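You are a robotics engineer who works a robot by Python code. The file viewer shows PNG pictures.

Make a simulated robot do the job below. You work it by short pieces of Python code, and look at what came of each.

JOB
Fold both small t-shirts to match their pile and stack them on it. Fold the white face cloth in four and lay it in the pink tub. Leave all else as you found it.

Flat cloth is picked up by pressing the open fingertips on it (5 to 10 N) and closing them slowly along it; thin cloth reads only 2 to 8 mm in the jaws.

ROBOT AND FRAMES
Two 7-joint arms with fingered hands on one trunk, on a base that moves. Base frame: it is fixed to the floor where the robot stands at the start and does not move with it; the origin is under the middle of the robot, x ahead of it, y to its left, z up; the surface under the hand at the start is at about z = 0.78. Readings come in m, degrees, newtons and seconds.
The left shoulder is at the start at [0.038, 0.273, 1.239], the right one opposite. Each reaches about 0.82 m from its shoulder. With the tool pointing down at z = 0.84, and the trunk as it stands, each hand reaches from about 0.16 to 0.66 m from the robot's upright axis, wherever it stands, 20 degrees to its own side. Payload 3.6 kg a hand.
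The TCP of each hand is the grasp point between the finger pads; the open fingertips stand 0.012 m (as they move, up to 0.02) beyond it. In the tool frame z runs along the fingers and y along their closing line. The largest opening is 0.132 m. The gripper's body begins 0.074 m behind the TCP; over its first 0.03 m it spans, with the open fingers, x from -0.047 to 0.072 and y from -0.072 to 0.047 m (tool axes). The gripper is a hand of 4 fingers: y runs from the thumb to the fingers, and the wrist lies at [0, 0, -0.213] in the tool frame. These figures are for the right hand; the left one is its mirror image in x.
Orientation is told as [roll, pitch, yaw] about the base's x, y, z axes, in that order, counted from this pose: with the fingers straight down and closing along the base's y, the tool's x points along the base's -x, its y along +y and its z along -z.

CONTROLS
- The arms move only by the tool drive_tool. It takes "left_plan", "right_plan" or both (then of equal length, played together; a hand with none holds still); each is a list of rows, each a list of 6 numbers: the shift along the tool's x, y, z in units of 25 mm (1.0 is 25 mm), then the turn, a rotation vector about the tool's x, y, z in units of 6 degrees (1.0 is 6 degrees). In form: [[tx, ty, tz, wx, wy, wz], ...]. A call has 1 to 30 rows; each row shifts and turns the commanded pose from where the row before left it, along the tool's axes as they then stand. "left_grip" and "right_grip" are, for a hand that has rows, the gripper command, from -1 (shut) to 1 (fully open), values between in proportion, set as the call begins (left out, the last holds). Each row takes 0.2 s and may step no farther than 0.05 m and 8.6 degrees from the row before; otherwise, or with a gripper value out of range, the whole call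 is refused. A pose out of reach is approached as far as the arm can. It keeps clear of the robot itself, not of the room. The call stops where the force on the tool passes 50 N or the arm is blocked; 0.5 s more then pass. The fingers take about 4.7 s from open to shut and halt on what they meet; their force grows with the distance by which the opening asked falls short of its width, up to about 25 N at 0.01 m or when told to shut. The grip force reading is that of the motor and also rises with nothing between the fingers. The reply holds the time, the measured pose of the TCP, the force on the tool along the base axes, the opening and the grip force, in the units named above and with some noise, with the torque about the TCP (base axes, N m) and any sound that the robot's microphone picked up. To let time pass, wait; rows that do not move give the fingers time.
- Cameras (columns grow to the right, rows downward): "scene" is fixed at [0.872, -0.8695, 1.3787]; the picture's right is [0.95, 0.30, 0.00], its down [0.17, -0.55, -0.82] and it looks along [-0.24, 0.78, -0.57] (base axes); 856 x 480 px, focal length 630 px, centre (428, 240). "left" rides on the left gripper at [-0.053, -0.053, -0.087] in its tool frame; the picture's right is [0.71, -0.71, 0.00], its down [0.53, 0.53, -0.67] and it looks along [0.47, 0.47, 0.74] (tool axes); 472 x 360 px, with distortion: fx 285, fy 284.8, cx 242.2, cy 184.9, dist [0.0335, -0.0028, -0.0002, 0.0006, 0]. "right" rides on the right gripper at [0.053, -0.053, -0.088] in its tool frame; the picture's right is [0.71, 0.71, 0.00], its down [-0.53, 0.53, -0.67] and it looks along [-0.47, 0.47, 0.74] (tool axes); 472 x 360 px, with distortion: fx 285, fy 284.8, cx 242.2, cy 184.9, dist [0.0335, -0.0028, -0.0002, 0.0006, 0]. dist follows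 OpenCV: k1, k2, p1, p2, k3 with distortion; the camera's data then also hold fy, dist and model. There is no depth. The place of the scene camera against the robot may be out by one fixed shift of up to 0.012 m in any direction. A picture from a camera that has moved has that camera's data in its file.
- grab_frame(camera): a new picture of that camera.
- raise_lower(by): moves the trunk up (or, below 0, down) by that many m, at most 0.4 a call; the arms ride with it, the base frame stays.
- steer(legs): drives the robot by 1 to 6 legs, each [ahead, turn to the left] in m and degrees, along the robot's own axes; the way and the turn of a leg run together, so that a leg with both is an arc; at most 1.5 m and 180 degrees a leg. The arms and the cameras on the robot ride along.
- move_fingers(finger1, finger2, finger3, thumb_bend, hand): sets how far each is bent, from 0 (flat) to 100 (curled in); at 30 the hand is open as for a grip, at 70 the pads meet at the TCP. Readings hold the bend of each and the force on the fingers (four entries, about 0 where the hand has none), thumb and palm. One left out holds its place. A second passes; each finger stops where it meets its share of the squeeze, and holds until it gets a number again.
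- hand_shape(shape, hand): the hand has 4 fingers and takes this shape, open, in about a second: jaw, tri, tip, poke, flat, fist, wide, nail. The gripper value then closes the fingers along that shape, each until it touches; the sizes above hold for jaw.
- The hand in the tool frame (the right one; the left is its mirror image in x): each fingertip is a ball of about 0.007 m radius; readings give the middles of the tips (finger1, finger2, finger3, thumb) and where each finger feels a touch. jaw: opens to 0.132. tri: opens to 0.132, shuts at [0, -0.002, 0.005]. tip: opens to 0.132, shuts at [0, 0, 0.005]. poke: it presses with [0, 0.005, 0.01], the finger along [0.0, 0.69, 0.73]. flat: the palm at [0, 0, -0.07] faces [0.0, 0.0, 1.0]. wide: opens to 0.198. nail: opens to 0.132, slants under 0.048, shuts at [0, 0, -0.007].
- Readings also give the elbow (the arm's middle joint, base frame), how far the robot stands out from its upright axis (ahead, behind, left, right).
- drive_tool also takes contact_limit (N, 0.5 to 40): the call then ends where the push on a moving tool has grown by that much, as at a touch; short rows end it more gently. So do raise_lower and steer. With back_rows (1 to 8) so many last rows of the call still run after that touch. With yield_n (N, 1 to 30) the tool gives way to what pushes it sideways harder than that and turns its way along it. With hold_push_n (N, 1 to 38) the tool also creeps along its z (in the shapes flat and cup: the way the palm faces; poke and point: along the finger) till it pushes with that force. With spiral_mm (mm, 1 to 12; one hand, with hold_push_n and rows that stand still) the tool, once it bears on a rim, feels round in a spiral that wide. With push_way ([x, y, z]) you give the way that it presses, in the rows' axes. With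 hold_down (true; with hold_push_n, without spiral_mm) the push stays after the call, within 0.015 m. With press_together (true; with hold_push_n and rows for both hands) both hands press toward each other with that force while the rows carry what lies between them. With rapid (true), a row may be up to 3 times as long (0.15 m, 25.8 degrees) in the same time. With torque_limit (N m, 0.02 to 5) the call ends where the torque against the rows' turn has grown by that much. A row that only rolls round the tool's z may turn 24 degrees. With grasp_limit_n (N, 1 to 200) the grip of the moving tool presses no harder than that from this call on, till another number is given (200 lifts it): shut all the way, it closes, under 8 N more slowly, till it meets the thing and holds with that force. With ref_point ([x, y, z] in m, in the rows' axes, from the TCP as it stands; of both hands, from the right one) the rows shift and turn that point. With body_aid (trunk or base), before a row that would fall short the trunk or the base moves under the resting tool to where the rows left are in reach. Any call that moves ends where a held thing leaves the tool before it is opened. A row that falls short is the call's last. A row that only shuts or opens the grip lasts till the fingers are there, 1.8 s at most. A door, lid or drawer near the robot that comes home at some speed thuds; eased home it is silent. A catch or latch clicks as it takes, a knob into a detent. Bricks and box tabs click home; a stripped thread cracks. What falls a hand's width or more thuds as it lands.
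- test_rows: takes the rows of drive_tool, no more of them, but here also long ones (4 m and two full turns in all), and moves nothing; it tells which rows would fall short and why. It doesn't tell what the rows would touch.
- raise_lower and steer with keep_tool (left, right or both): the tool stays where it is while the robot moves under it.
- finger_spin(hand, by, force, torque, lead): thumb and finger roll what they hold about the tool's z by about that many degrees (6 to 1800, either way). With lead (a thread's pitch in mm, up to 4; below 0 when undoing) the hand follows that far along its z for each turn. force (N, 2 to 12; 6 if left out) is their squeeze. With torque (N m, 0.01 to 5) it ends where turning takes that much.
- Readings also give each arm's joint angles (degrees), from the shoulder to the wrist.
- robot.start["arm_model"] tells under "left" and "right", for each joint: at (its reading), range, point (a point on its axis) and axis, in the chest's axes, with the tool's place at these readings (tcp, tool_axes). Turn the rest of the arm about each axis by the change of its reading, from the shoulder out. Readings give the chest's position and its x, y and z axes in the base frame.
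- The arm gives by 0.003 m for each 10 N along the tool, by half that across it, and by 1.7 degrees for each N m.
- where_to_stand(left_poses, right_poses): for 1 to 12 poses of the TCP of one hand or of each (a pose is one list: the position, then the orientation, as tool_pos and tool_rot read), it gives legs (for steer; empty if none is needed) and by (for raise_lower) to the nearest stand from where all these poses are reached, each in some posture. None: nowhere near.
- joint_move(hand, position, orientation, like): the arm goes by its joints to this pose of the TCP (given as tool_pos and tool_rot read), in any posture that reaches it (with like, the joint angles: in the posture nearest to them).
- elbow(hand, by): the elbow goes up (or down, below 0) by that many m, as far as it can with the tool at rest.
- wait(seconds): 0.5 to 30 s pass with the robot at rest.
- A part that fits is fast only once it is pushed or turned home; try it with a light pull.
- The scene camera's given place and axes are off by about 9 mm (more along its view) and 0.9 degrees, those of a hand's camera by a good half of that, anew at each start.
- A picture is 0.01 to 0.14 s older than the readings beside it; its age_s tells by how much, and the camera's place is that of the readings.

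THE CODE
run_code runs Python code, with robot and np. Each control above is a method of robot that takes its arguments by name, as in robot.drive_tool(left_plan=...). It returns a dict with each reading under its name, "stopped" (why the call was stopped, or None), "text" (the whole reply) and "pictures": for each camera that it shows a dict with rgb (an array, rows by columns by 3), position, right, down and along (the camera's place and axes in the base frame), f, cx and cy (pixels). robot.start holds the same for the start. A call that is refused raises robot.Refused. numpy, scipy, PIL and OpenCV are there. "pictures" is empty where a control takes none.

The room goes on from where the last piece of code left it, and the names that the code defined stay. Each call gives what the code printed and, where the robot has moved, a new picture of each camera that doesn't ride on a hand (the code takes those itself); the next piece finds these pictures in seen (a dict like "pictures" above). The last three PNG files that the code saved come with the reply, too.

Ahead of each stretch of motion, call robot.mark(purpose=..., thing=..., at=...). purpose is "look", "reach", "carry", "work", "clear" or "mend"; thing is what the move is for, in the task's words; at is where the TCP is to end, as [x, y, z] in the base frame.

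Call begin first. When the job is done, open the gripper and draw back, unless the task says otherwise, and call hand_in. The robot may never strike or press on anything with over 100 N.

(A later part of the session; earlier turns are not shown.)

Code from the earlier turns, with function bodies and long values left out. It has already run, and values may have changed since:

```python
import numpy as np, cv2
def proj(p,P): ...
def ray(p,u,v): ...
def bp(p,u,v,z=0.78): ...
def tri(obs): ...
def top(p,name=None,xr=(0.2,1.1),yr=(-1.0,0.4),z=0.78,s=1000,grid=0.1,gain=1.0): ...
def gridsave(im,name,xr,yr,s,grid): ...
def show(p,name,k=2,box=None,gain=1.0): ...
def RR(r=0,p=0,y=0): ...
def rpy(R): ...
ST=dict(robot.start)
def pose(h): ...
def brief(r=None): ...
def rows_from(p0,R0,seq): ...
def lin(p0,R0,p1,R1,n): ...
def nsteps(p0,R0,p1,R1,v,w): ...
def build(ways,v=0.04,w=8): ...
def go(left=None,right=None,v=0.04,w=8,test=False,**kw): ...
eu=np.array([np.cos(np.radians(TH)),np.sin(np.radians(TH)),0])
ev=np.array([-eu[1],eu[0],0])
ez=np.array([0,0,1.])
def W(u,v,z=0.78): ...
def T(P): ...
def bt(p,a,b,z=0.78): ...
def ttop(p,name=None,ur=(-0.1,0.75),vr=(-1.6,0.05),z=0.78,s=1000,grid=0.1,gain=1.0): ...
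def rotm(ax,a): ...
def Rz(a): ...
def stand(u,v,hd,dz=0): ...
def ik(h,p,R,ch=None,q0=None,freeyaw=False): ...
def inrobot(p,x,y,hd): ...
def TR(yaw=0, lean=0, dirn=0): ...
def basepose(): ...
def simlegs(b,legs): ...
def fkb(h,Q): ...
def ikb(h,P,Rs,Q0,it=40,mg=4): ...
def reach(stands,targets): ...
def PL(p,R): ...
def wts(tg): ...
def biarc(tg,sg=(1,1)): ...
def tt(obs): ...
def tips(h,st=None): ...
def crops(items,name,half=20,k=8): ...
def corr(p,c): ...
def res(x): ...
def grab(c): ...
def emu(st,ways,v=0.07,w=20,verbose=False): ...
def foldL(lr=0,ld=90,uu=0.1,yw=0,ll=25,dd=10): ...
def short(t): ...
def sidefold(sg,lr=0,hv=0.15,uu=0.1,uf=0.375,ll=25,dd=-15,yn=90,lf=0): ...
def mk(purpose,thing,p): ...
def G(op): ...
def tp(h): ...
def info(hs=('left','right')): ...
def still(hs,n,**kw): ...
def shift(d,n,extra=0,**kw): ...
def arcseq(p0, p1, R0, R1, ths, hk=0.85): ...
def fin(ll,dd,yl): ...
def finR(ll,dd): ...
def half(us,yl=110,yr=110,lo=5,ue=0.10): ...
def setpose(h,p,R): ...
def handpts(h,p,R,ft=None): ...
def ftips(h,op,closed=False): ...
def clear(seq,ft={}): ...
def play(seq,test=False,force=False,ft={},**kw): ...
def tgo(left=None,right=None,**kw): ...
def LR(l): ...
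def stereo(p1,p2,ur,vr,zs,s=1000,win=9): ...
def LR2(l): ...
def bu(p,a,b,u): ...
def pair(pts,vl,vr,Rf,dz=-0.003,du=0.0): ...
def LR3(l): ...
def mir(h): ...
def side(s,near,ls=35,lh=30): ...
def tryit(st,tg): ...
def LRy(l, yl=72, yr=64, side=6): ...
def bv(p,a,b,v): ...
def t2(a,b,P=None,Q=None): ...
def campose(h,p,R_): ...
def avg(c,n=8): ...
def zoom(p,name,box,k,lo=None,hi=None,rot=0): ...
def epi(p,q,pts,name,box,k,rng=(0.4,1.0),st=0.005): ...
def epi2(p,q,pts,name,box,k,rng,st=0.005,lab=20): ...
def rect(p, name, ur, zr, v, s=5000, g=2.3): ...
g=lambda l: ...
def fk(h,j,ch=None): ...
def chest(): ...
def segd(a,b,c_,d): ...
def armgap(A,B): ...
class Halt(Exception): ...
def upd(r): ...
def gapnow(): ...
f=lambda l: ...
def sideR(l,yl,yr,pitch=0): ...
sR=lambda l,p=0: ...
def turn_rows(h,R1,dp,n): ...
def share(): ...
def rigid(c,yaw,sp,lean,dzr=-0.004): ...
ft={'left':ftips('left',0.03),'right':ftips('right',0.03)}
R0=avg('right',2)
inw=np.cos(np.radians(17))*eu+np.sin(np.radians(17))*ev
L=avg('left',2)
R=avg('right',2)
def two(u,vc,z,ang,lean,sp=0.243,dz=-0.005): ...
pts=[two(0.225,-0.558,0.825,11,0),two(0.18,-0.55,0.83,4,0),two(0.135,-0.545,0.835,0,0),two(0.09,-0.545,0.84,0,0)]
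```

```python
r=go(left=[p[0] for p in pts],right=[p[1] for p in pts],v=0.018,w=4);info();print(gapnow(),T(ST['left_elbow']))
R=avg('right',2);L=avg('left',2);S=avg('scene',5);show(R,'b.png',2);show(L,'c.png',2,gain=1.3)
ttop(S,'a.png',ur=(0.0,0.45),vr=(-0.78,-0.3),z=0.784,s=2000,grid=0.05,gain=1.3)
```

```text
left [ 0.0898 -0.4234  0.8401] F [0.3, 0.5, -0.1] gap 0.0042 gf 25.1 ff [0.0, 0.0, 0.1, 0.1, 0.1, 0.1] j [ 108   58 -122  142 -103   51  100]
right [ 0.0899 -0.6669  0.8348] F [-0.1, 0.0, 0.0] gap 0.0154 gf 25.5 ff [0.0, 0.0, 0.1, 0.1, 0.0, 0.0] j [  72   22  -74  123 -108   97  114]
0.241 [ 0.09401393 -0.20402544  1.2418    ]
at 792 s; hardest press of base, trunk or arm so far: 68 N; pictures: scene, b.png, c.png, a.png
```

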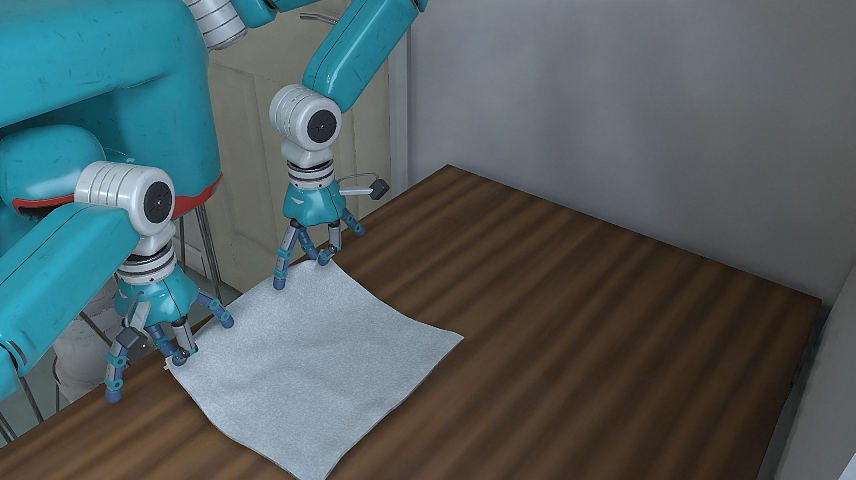

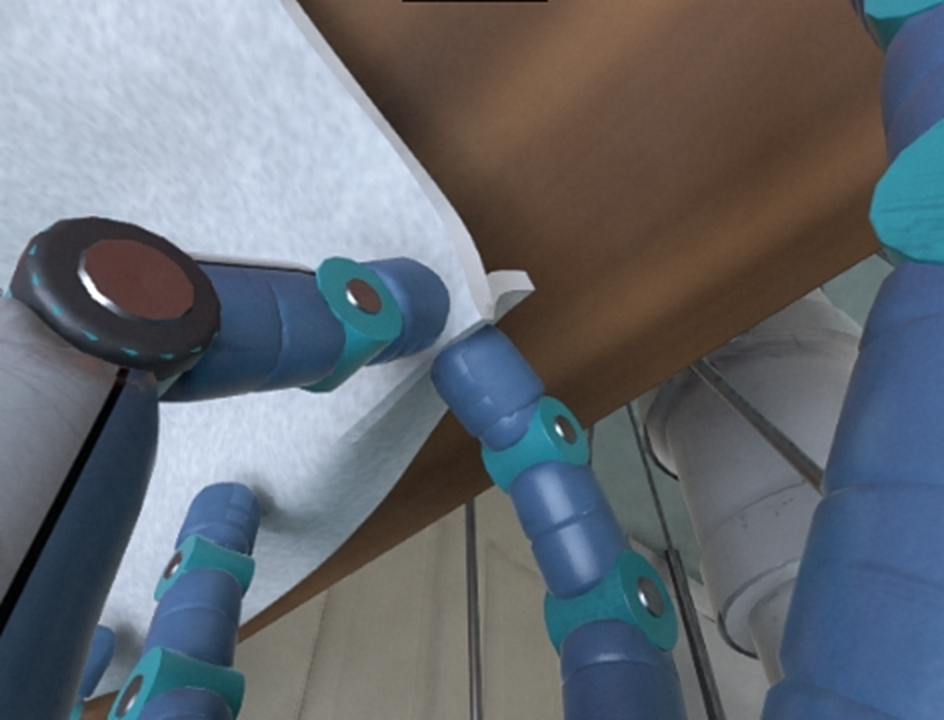

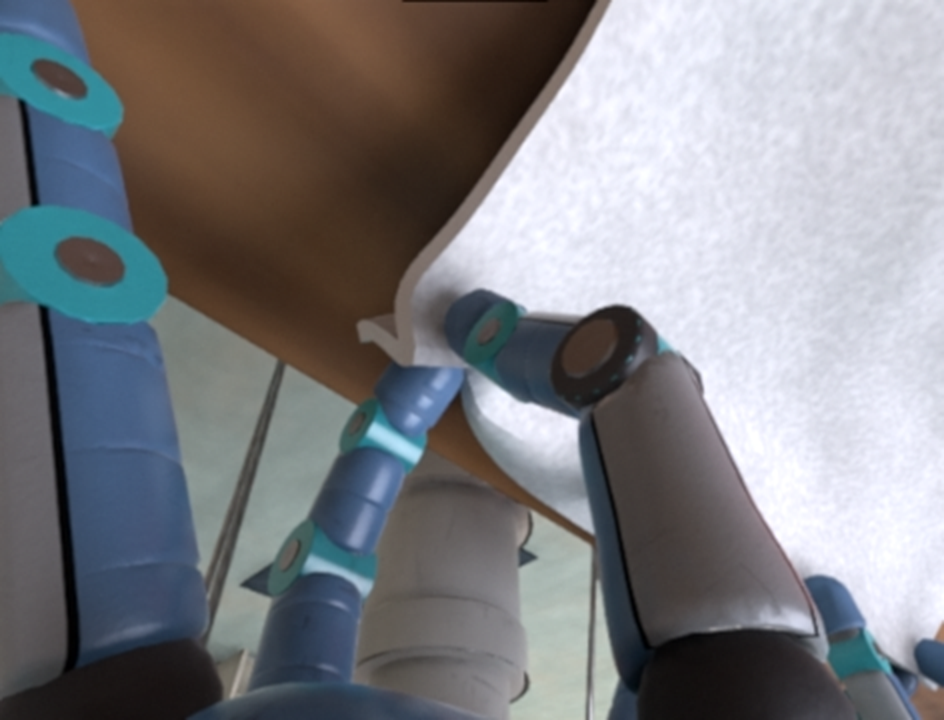

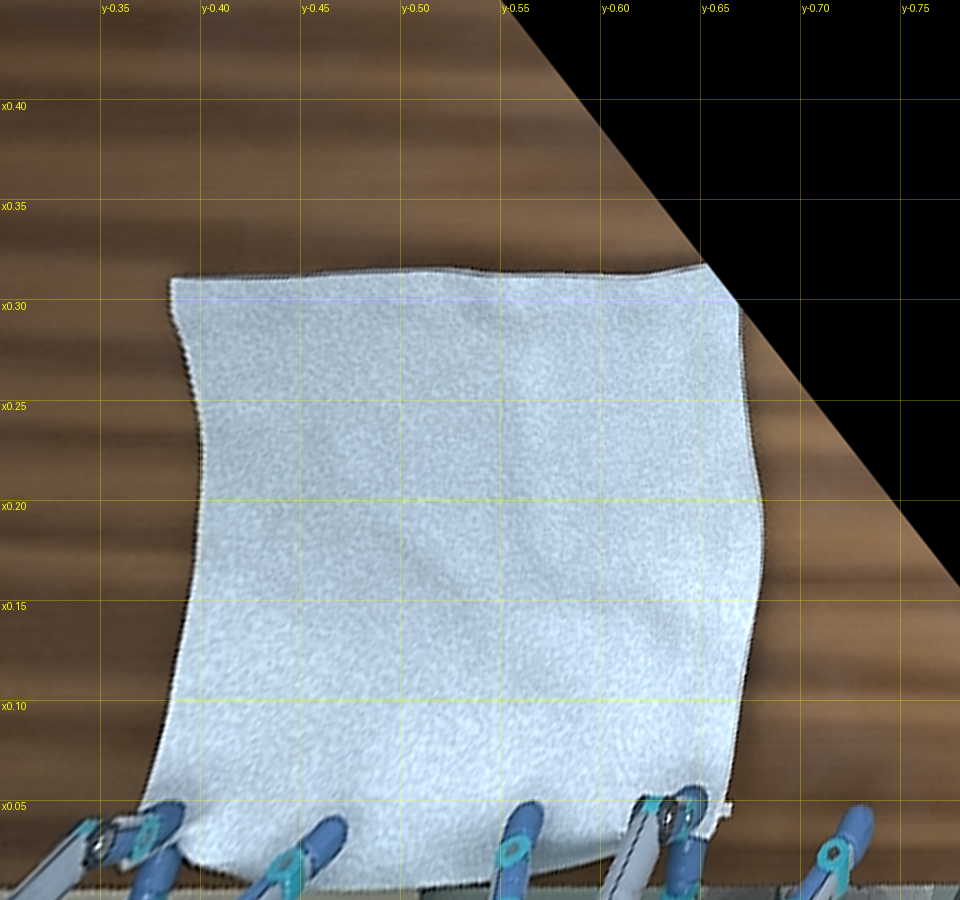

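```python
mk('work','white face cloth',W(0.277,-0.412,0.815))
arc=[two(0.105,-0.543,0.875,0,-3),two(0.14,-0.541,0.905,0,-8),two(0.18,-0.538,0.912,0,-15),two(0.22,-0.536,0.897,0,-22),two(0.255,-0.534,0.862,0,-28),two(0.277,-0.533,0.818,0,-32)]
print(go(left=[p[0] for p in arc],right=[p[1] for p in arc],v=0.016,w=4,test=True)['text'].split('\n')[0])
r=tgo(left=[p[0] for p in arc[:4]],right=[p[1] for p in arc[:4]],v=0.016,w=4);info();print(gapnow(),T(ST['left_elbow']))
R=avg('right',2);L=avg('left',2);S=avg('scene',5);show(R,'b.png',2);show(L,'c.png',2,gain=1.3)
ttop(S,'a.png',ur=(0.0,0.45),vr=(-0.78,-0.3),z=0.784,s=2000,grid=0.05,gain=1.3)
```

```text
clear hands 0.077 lowL 0.805 lowR 0.800 wall 0.321 back 0.232
every row is in reach
left fingertips at the last pose, as now bent (base frame): [[0.723, -0.198, 0.817], [0.684, -0.272, 0.819], [0.665, -0.346, 0.814], [0.695, -0.276, 0.812]]
right fingertips at the last pose, as now bent (base frame): [[0.582, -0.573, 0.809], [0.605, -0.501, 0.815], [0.634, -0.432, 0.81], [0.615, -0.505, 0.807]]
every row is in reach
clear hands 0.077 lowL 0.831 lowR 0.826 wall 0.324 back 0.322
left [ 0.2193 -0.4149  0.8966] F [-0.2, 0.7, 0.2] gap 0.0042 gf 25.1 ff [0.1, 0.0, 0.0, 0.0, 0.0, 0.0] j [ 105   51 -111   95  -53   76   44]
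right [ 0.2191 -0.6581  0.8923] F [1.5, -0.6, 1.0] gap 0.0154 gf 24.7 ff [0.0, 0.0, 0.0, 0.0, 0.0, 0.0] j [ 79  23 -64  82 -81 100  78]
0.244 [ 0.11705389 -0.23183875  1.2269    ]
at 796 s; hardest press of base, trunk or arm so far: 68 N; pictures: scene, b.png, c.png, a.png
```

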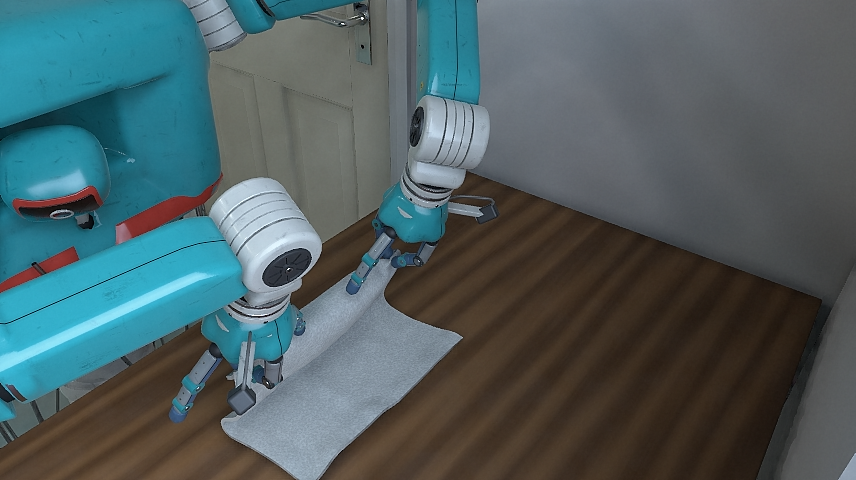

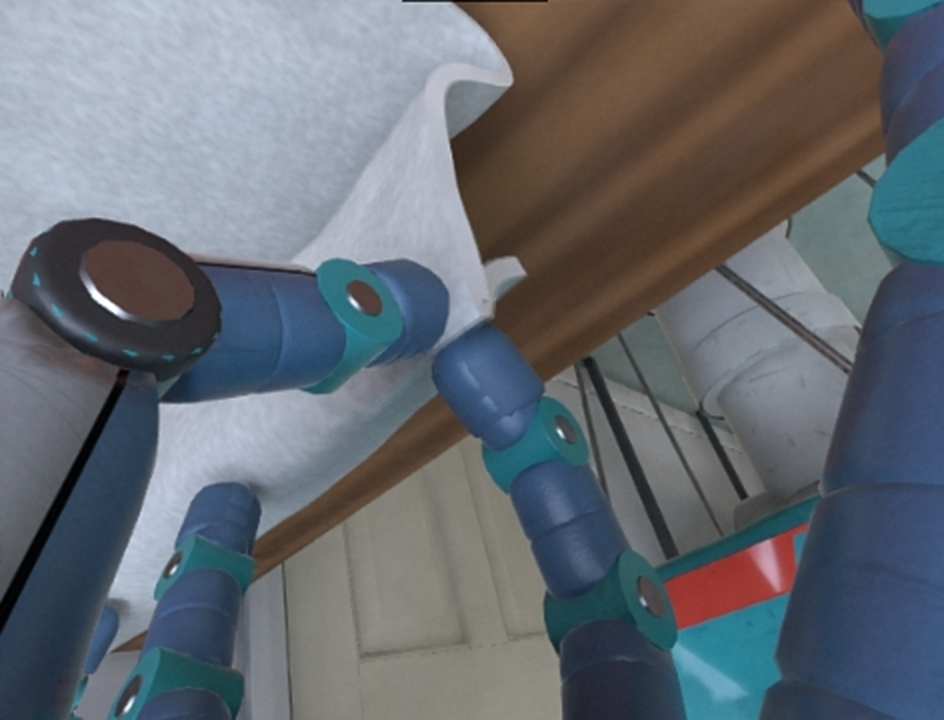

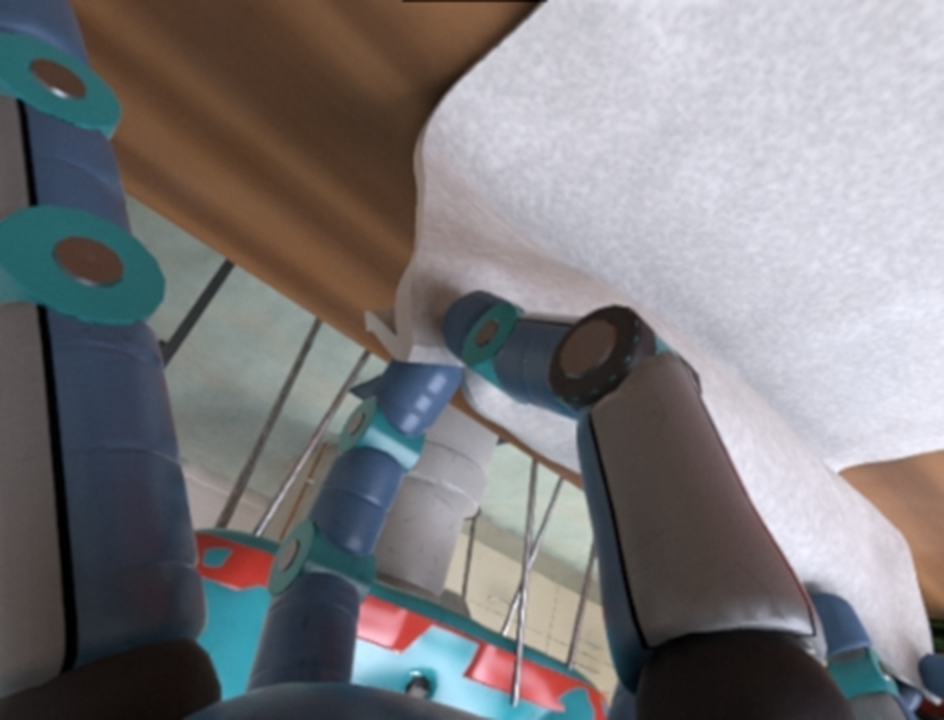

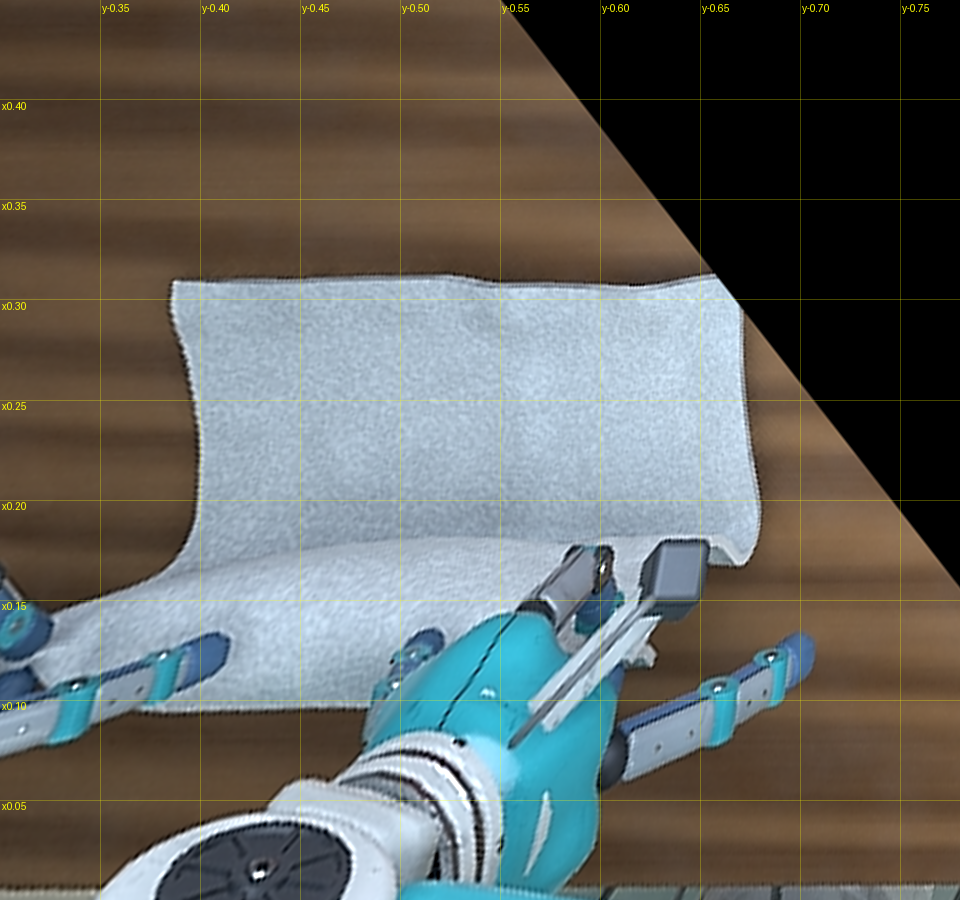

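```python
arc2=[two(0.256,-0.534,0.862,0,-28,sp=0.245),two(0.278,-0.533,0.818,0,-32,sp=0.246)]
r=tgo(left=[p[0] for p in arc2],right=[p[1] for p in arc2],v=[0.016,0.012],w=4);info();print(gapnow())
R=avg('right',2);L=avg('left',2);S=avg('scene',5);show(R,'b.png',2);show(L,'c.png',2,gain=1.3)
zoom(S,'a.png',(180,230,520,480),3.2)
```

```text
clear hands 0.077 lowL 0.805 lowR 0.800 wall 0.319 back 0.231
left [ 0.279  -0.4095  0.818 ] F [0.1, 0.5, 0.1] gap 0.0038 gf 25.5 ff [0.0, 0.0, 0.0, 0.0, 0.0, 0.0] j [  91   34 -110   58  -49   88   28]
right [ 0.2786 -0.655   0.8131] F [2.2, -0.6, 1.4] gap 0.015 gf 24.9 ff [0.0, 0.0, 0.0, 0.1, 0.0, 0.1] j [ 79   8 -68  38 -81 103  49]
0.247
at 798 s; hardest press of base, trunk or arm so far: 68 N; pictures: scene, b.png, c.png, a.png
```

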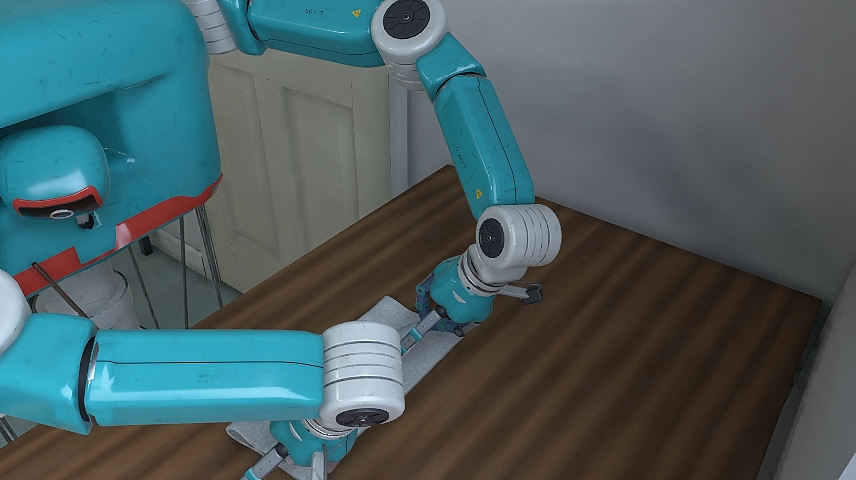

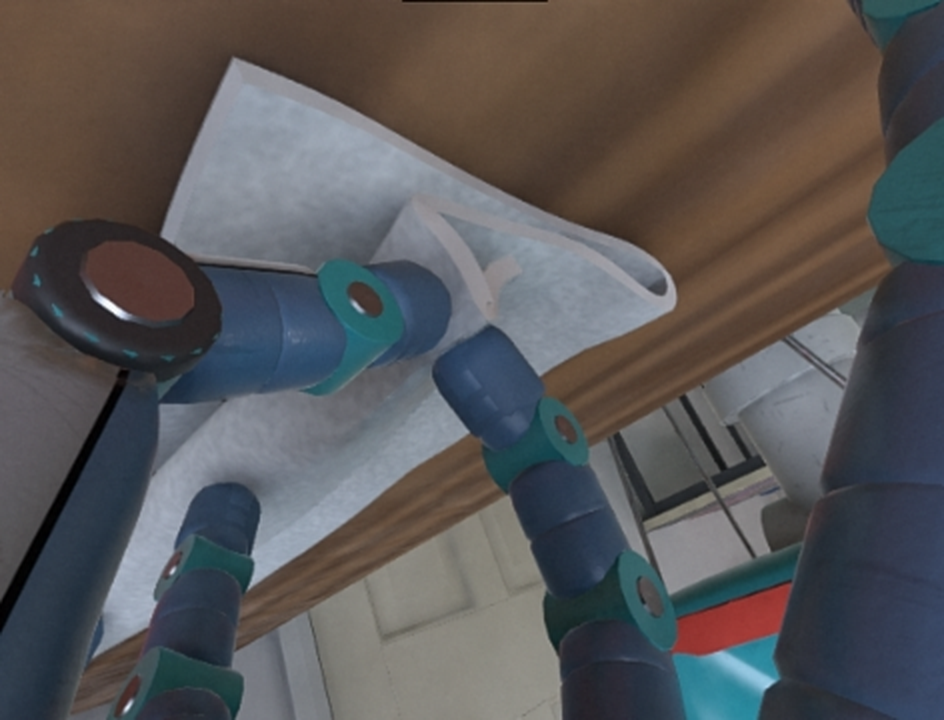

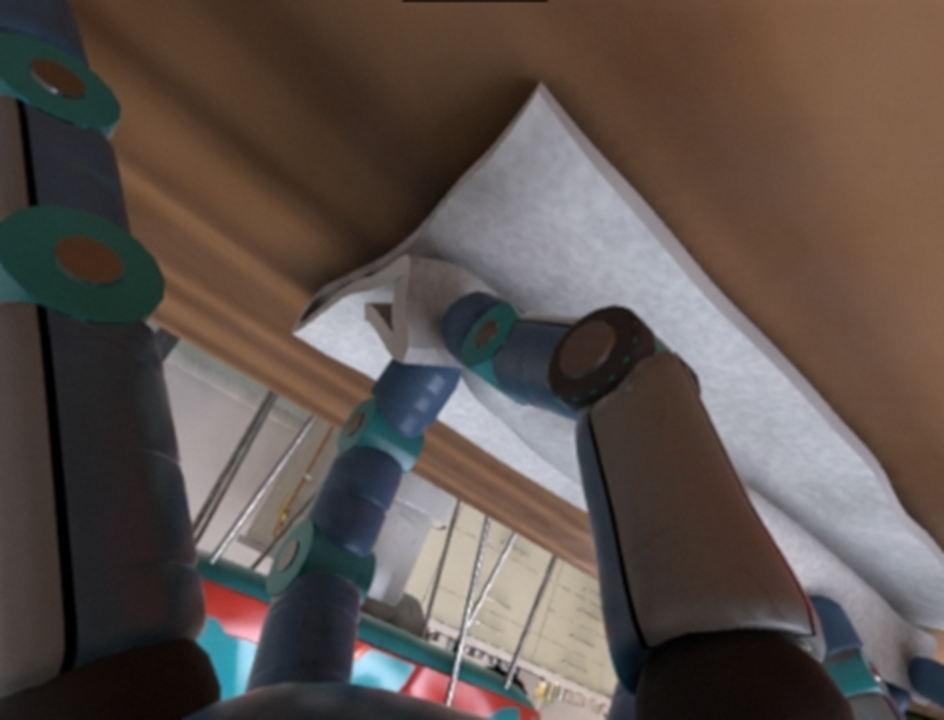

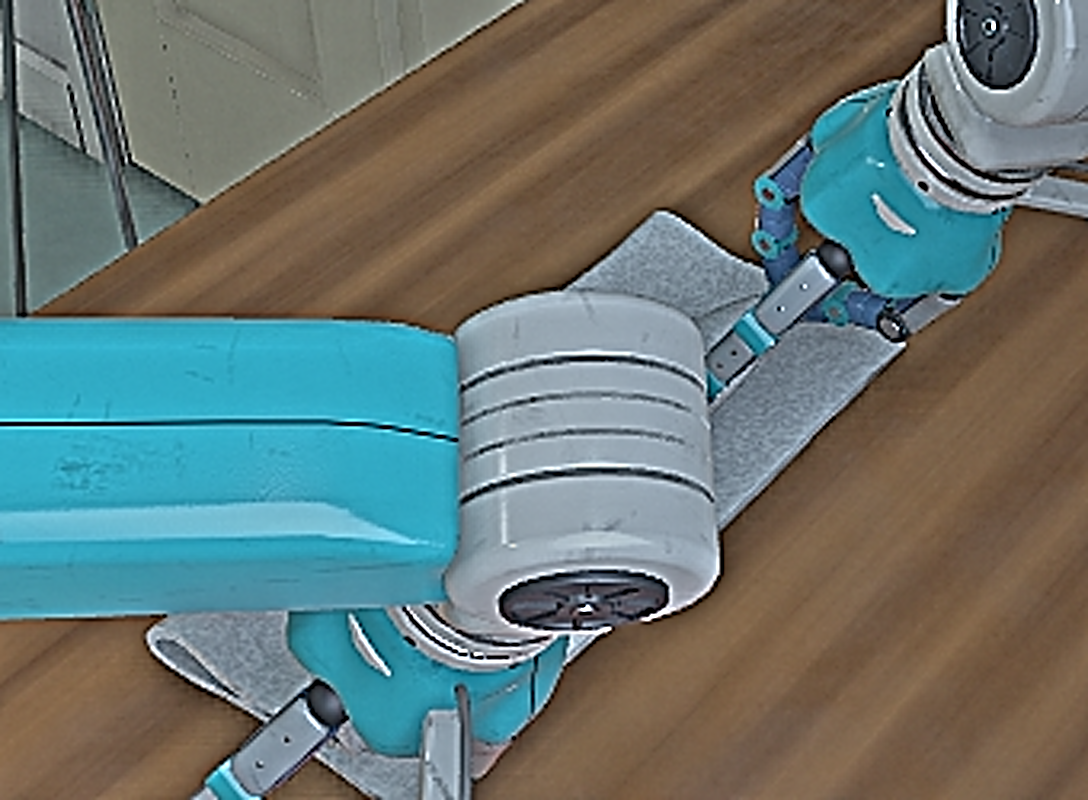

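```python
print('R far corner',bt(R,235/2,60/2,0.781),'fold',bt(R,676/2,295/2,0.79))
for v in (-0.664,-0.67): print(v,[bv(R,a/2,b/2,v) for a,b in [(560,243),(480,215),(415,203),(455,250),(490,310),(510,265)]])
print('L far corner',bt(L,541/2,83/2,0.783),'fold',bt(L,295/2,330/2,0.79))
for v in (-0.39,-0.395): print(v,[bv(L,a/2,b/2,v) for a,b in [(360,280),(408,258),(402,300),(398,358),(368,308)]])
print(bt(S,180+150/3.2,230+635/3.2,0.79),bt(S,180+660/3.2,230+212/3.2,0.79))
```

```text
R far corner [ 0.3159 -0.6677  0.781 ] fold [ 0.1824 -0.6745  0.79  ]
-0.664 [array([ 0.223, -0.664,  0.775]), array([ 0.261, -0.664,  0.781]), array([ 0.283, -0.664,  0.787]), array([ 0.277, -0.664,  0.796]), array([ 0.275, -0.664,  0.808]), array([ 0.259, -0.664,  0.793])]
-0.67 [array([ 0.242, -0.67 ,  0.787]), array([ 0.275, -0.67 ,  0.792]), array([ 0.293, -0.67 ,  0.797]), array([ 0.288, -0.67 ,  0.804]), array([ 0.286, -0.67 ,  0.815]), array([ 0.273, -0.67 ,  0.802])]
L far corner [ 0.3081 -0.3858  0.783 ] fold [ 0.1515 -0.4062  0.79  ]
-0.39 [array([ 0.257, -0.39 ,  0.807]), array([ 0.279, -0.39 ,  0.807]), array([ 0.287, -0.39 ,  0.819]), array([ 0.297, -0.39 ,  0.833]), array([ 0.272, -0.39 ,  0.818])]
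-0.395 [array([ 0.238, -0.395,  0.798]), array([ 0.264, -0.395,  0.798]), array([ 0.273, -0.395,  0.812]), array([ 0.285, -0.395,  0.828]), array([ 0.256, -0.395,  0.811])]
[ 0.1884 -0.6773  0.79  ] [ 0.1788 -0.3912  0.79  ]
at 798 s; hardest press of base, trunk or arm so far: 68 N; pictures: none, as the robot has not moved
```

```python
a=two(0.291,-0.533,0.813,0,-29,sp=0.247)
r=tgo(left=[a[0]],right=[a[1]],v=0.006,w=3)
mk('clear','white face cloth',W(0.34,-0.41,0.85))
r=still(['left','right'],4,left_grip=G(0.03),right_grip=G(0.034));info()
R=avg('right',2);L=avg('left',2);show(R,'b.png',2);show(L,'c.png',2,gain=1.3)
```

```text
clear hands 0.079 lowL 0.800 lowR 0.795 wall 0.319 back 0.228
left [ 0.2913 -0.409   0.8129] F [0.0, 0.9, 0.6] gap 0.0291 gf 0.1 ff [0.0, 0.1, 0.0, 0.0, 0.0, 0.0] j [  90   33 -110   57  -50   87   27]
right [ 0.2908 -0.6569  0.8072] F [1.8, -0.7, 1.3] gap 0.0333 gf 0.1 ff [0.0, 0.0, 0.0, 0.0, 0.1, 0.1] j [ 80   7 -69  35 -82 101  47]
at 801 s; hardest press of base, trunk or arm so far: 68 N; pictures: scene, b.png, c.png
```

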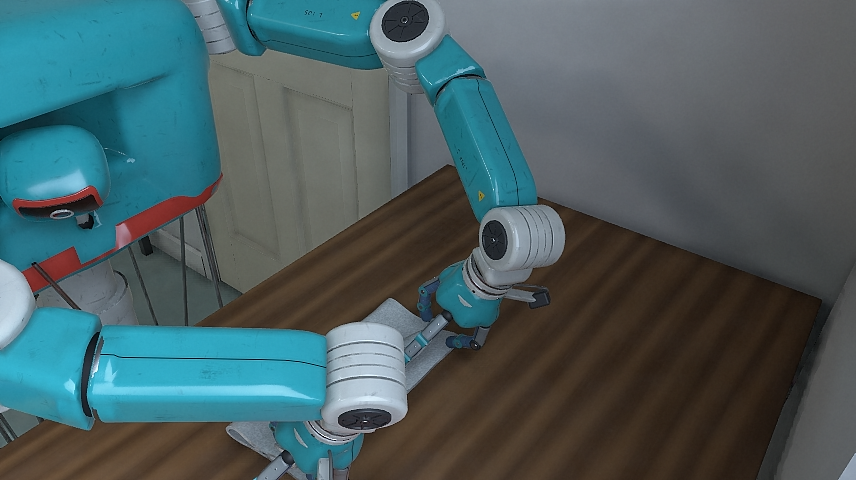

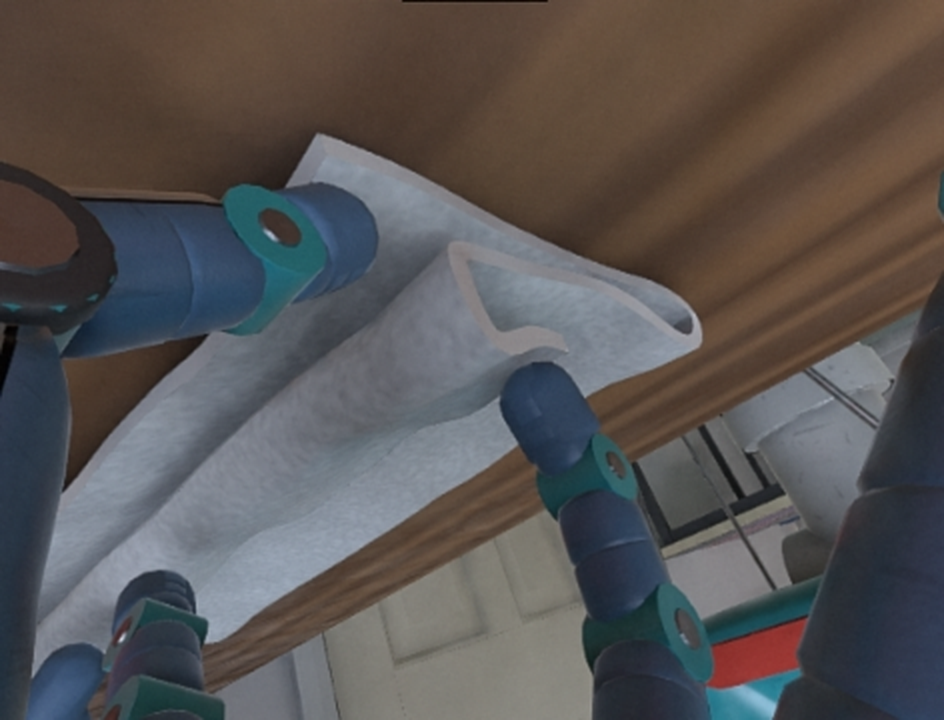

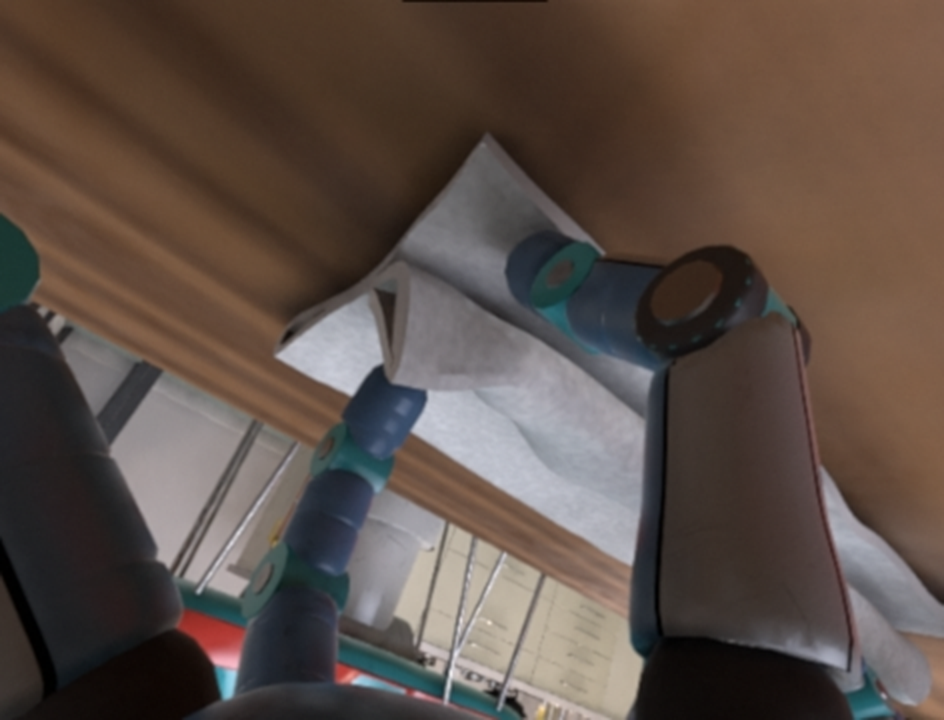

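```python
mk('work','white face cloth',W(0.35,-0.41,0.815))
def f2pose(u,v,z,lean,op):
    R_=TR(90,abs(lean),0 if lean>=0 else 180)
    return W(u,v,z)-R_@np.array([0,op/2+0.007,0.005]),R_
print(T(pose('left')[0]+pose('left')[1]@[0,0.0215,0.005]),T(pose('right')[0]+pose('right')[1]@[0,0.0237,0.005]))
ft={'left':ftips('left',0.03),'right':ftips('right',0.034)}
wl=[f2pose(0.25,-0.412,0.815,-8,0.029),f2pose(0.243,-0.414,0.802,16,0.029)]
wr=[f2pose(0.25,-0.655,0.811,-8,0.0333),f2pose(0.243,-0.653,0.7975,16,0.0333)]
r=tgo(left=wl,right=wr,v=0.01,w=6,ft=ft)
R=avg('right',2);L=avg('left',2);show(R,'b.png',2);show(L,'c.png',2,gain=1.3);info()
```

```text
[ 0.27012016 -0.40895173  0.81898734] [ 0.26771156 -0.65690191  0.81443797]
clear hands 0.036 lowL 0.791 lowR 0.785 wall 0.308 back 0.234
left [ 0.2622 -0.4144  0.8121] F [0.1, 1.1, 0.1] gap 0.0291 gf 0.1 ff [0.0, 0.0, 0.1, 0.0, 0.0, 0.0] j [ 106   51 -124  115 -110   42   90]
right [ 0.2644 -0.6526  0.8091] F [-1.2, 0.2, -1.0] gap 0.0333 gf 0.0 ff [0.0, 0.1, 0.0, 0.0, 0.1, 0.1] j [  78   25  -80   99 -119   84   95]
at 803 s; hardest press of base, trunk or arm so far: 68 N; pictures: scene, b.png, c.png
```

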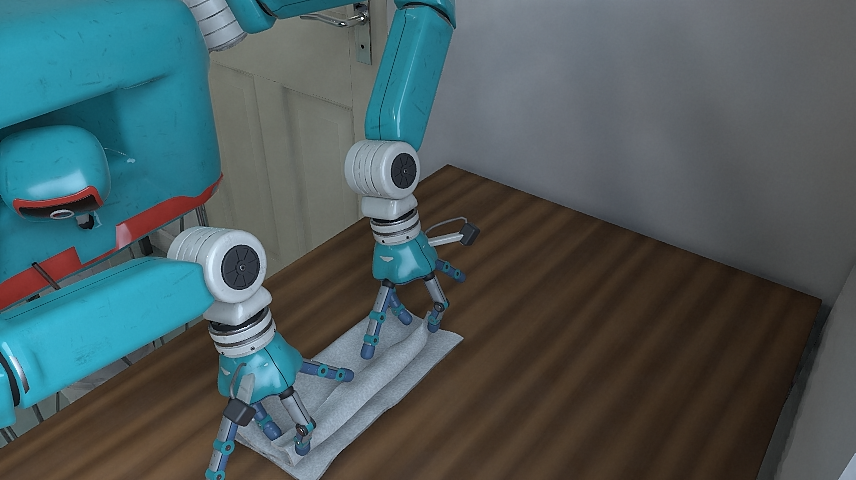

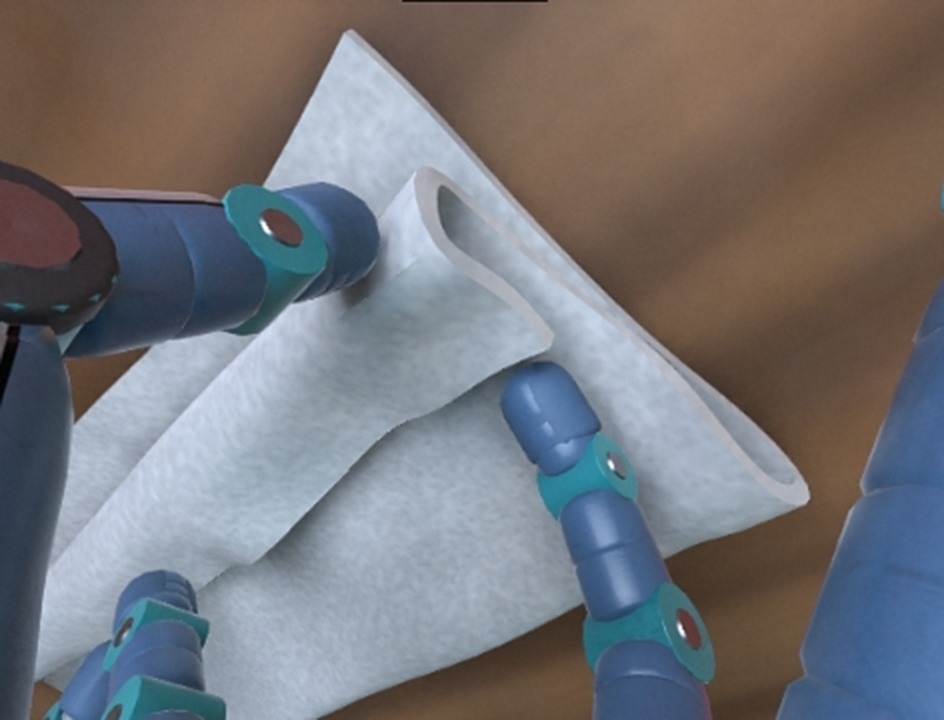

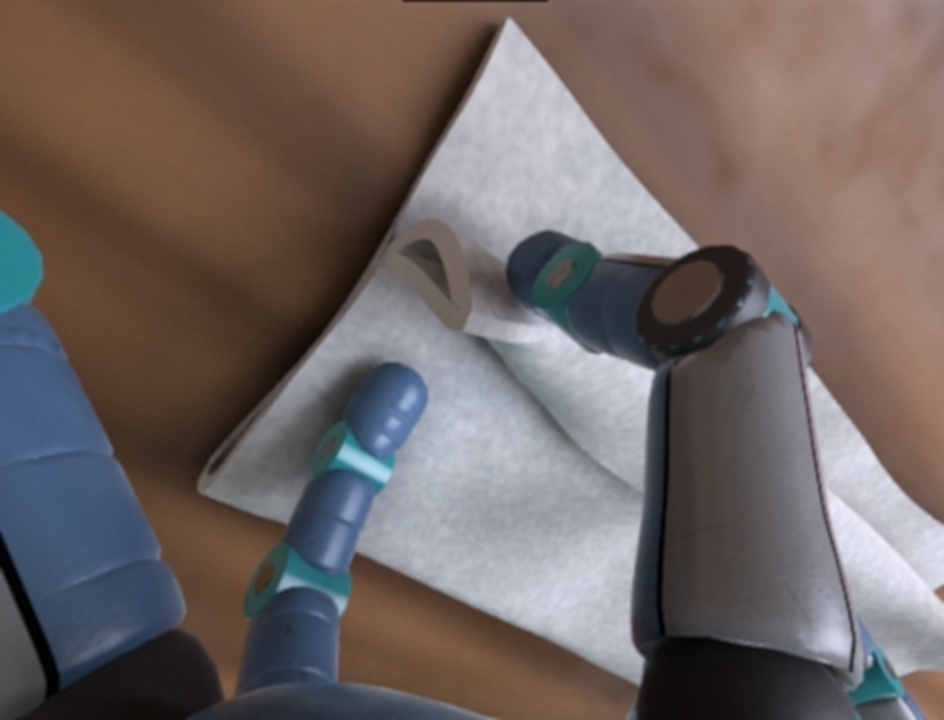

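```python
wl=[f2pose(0.255,-0.412,0.801,18,0.029),f2pose(0.30,-0.408,0.802,18,0.029)]
wr=[f2pose(0.25,-0.653,0.796,18,0.0333),f2pose(0.305,-0.653,0.797,18,0.0333)]
r=tgo(left=wl,right=wr,v=0.009,w=6,ft=ft)
R=avg('right',2);L=avg('left',2);show(R,'b.png',2);show(L,'c.png',2,gain=1.3);info()
S=avg('scene',4);zoom(S,'a.png',(180,230,520,480),3.2)
```

```text
clear hands 0.036 lowL 0.793 lowR 0.788 wall 0.306 back 0.316
left [ 0.3194 -0.4086  0.8133] F [0.0, 0.6, 0.1] gap 0.0291 gf 0.0 ff [0.0, 0.1, 0.1, 0.0, 0.0, 0.0] j [ 104   48 -124  104 -103   39   80]
right [ 0.3259 -0.6533  0.8087] F [-1.1, 0.3, -0.9] gap 0.0333 gf 0.1 ff [0.0, 0.0, 0.0, 0.0, 0.0, 0.1] j [  79   24  -80   87 -118   79   85]
at 805 s; hardest press of base, trunk or arm so far: 68 N; pictures: scene, b.png, c.png, a.png
```

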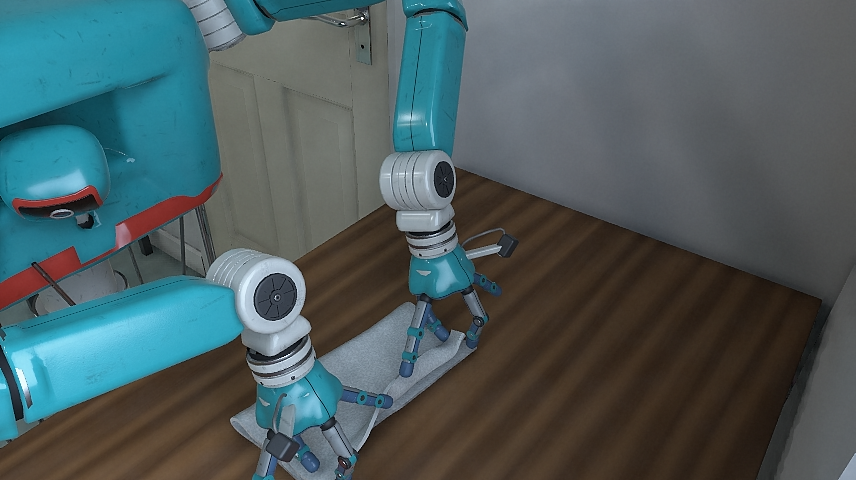

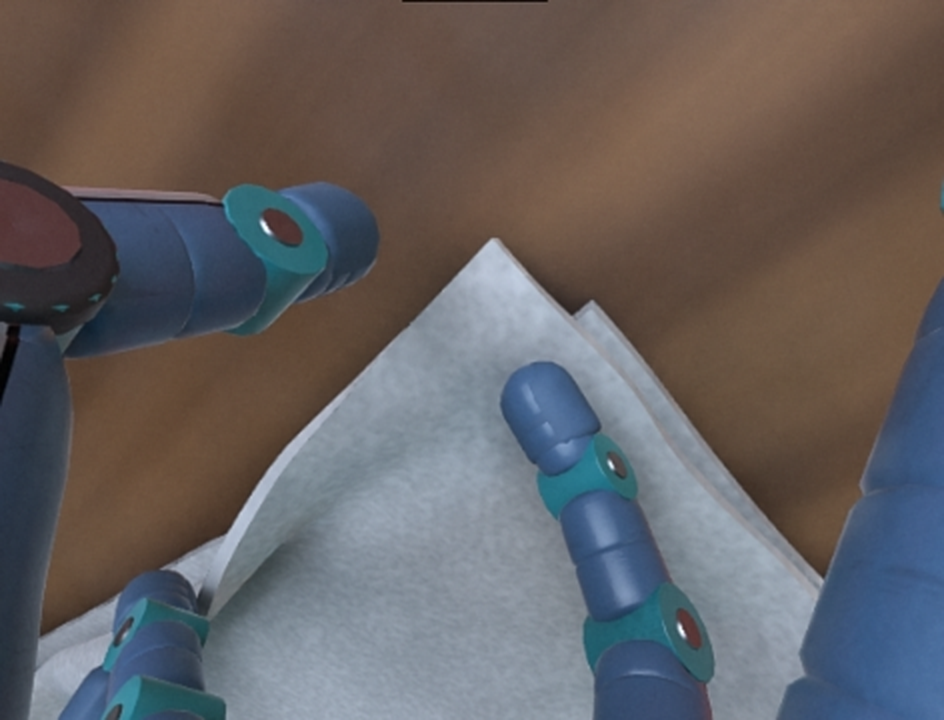

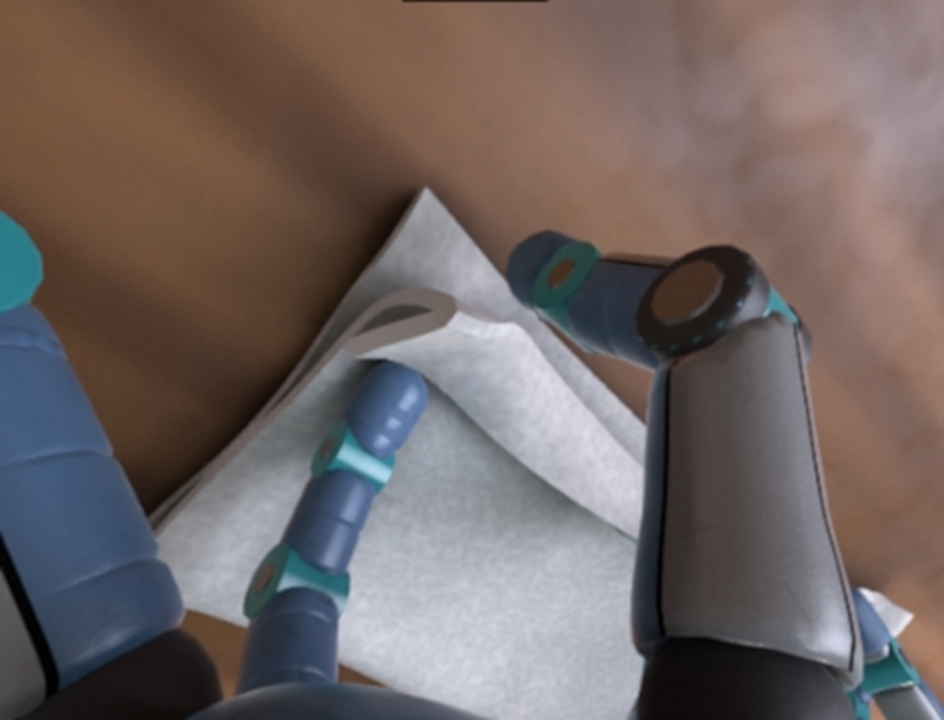

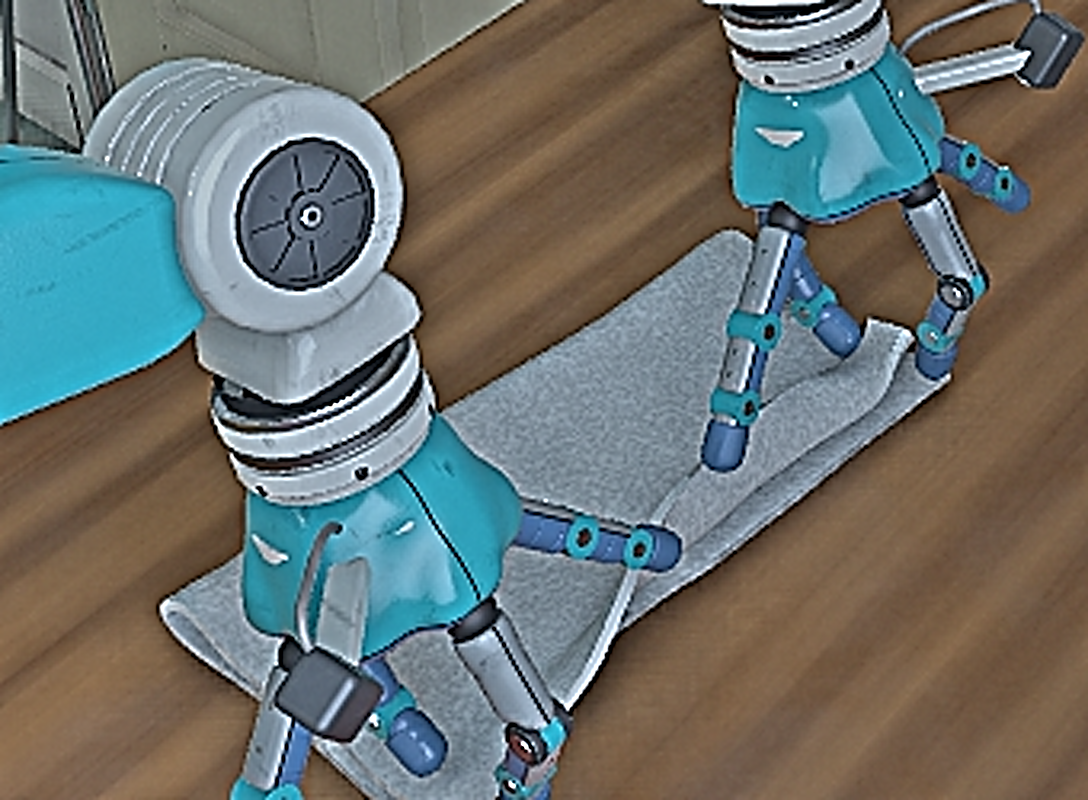

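```python
S=avg('scene',10)
ttop(S,'a.png',ur=(0.13,0.40),vr=(-0.72,-0.33),z=0.79,s=2600,grid=0.025,gain=1.3)
ttop(L,'b.png',ur=(0.16,0.38),vr=(-0.62,-0.35),z=0.795,s=3600,grid=0.025,gain=1.2)
ttop(R,'c.png',ur=(0.16,0.38),vr=(-0.72,-0.45),z=0.79,s=3600,grid=0.025,gain=1.0)
print('low corner L',bt(L,427/2,188/2,0.783),bt(S,180+950/3.2,230+378/3.2,0.783))
print('hem fold top',tt([(L,457/2,305/2),(S,180+910/3.2,230+330/3.2)]),'tail end',tt([(L,355/2,355/2),(S,180+868/3.2,230+322/3.2)]))
print('R top',bt(R,494/2,238/2,0.789),'R low',bt(R,592/2,301/2,0.782))
```

```text
low corner L [ 0.3382 -0.3891  0.783 ] [ 0.3359 -0.3912  0.783 ]
hem fold top (array([ 0.325, -0.403,  0.811]), [[np.float64(-1.9), np.float64(5.0)], [np.float64(1.5), np.float64(0.7)]]) tail end (array([ 0.3  , -0.398,  0.797]), [[np.float64(-1.2), np.float64(2.5)], [np.float64(0.8), np.float64(0.6)]])
R top [ 0.3343 -0.6653  0.789 ] R low [ 0.3115 -0.6695  0.782 ]
at 805 s; hardest press of base, trunk or arm so far: 68 N; pictures: a.png, b.png, c.png
```

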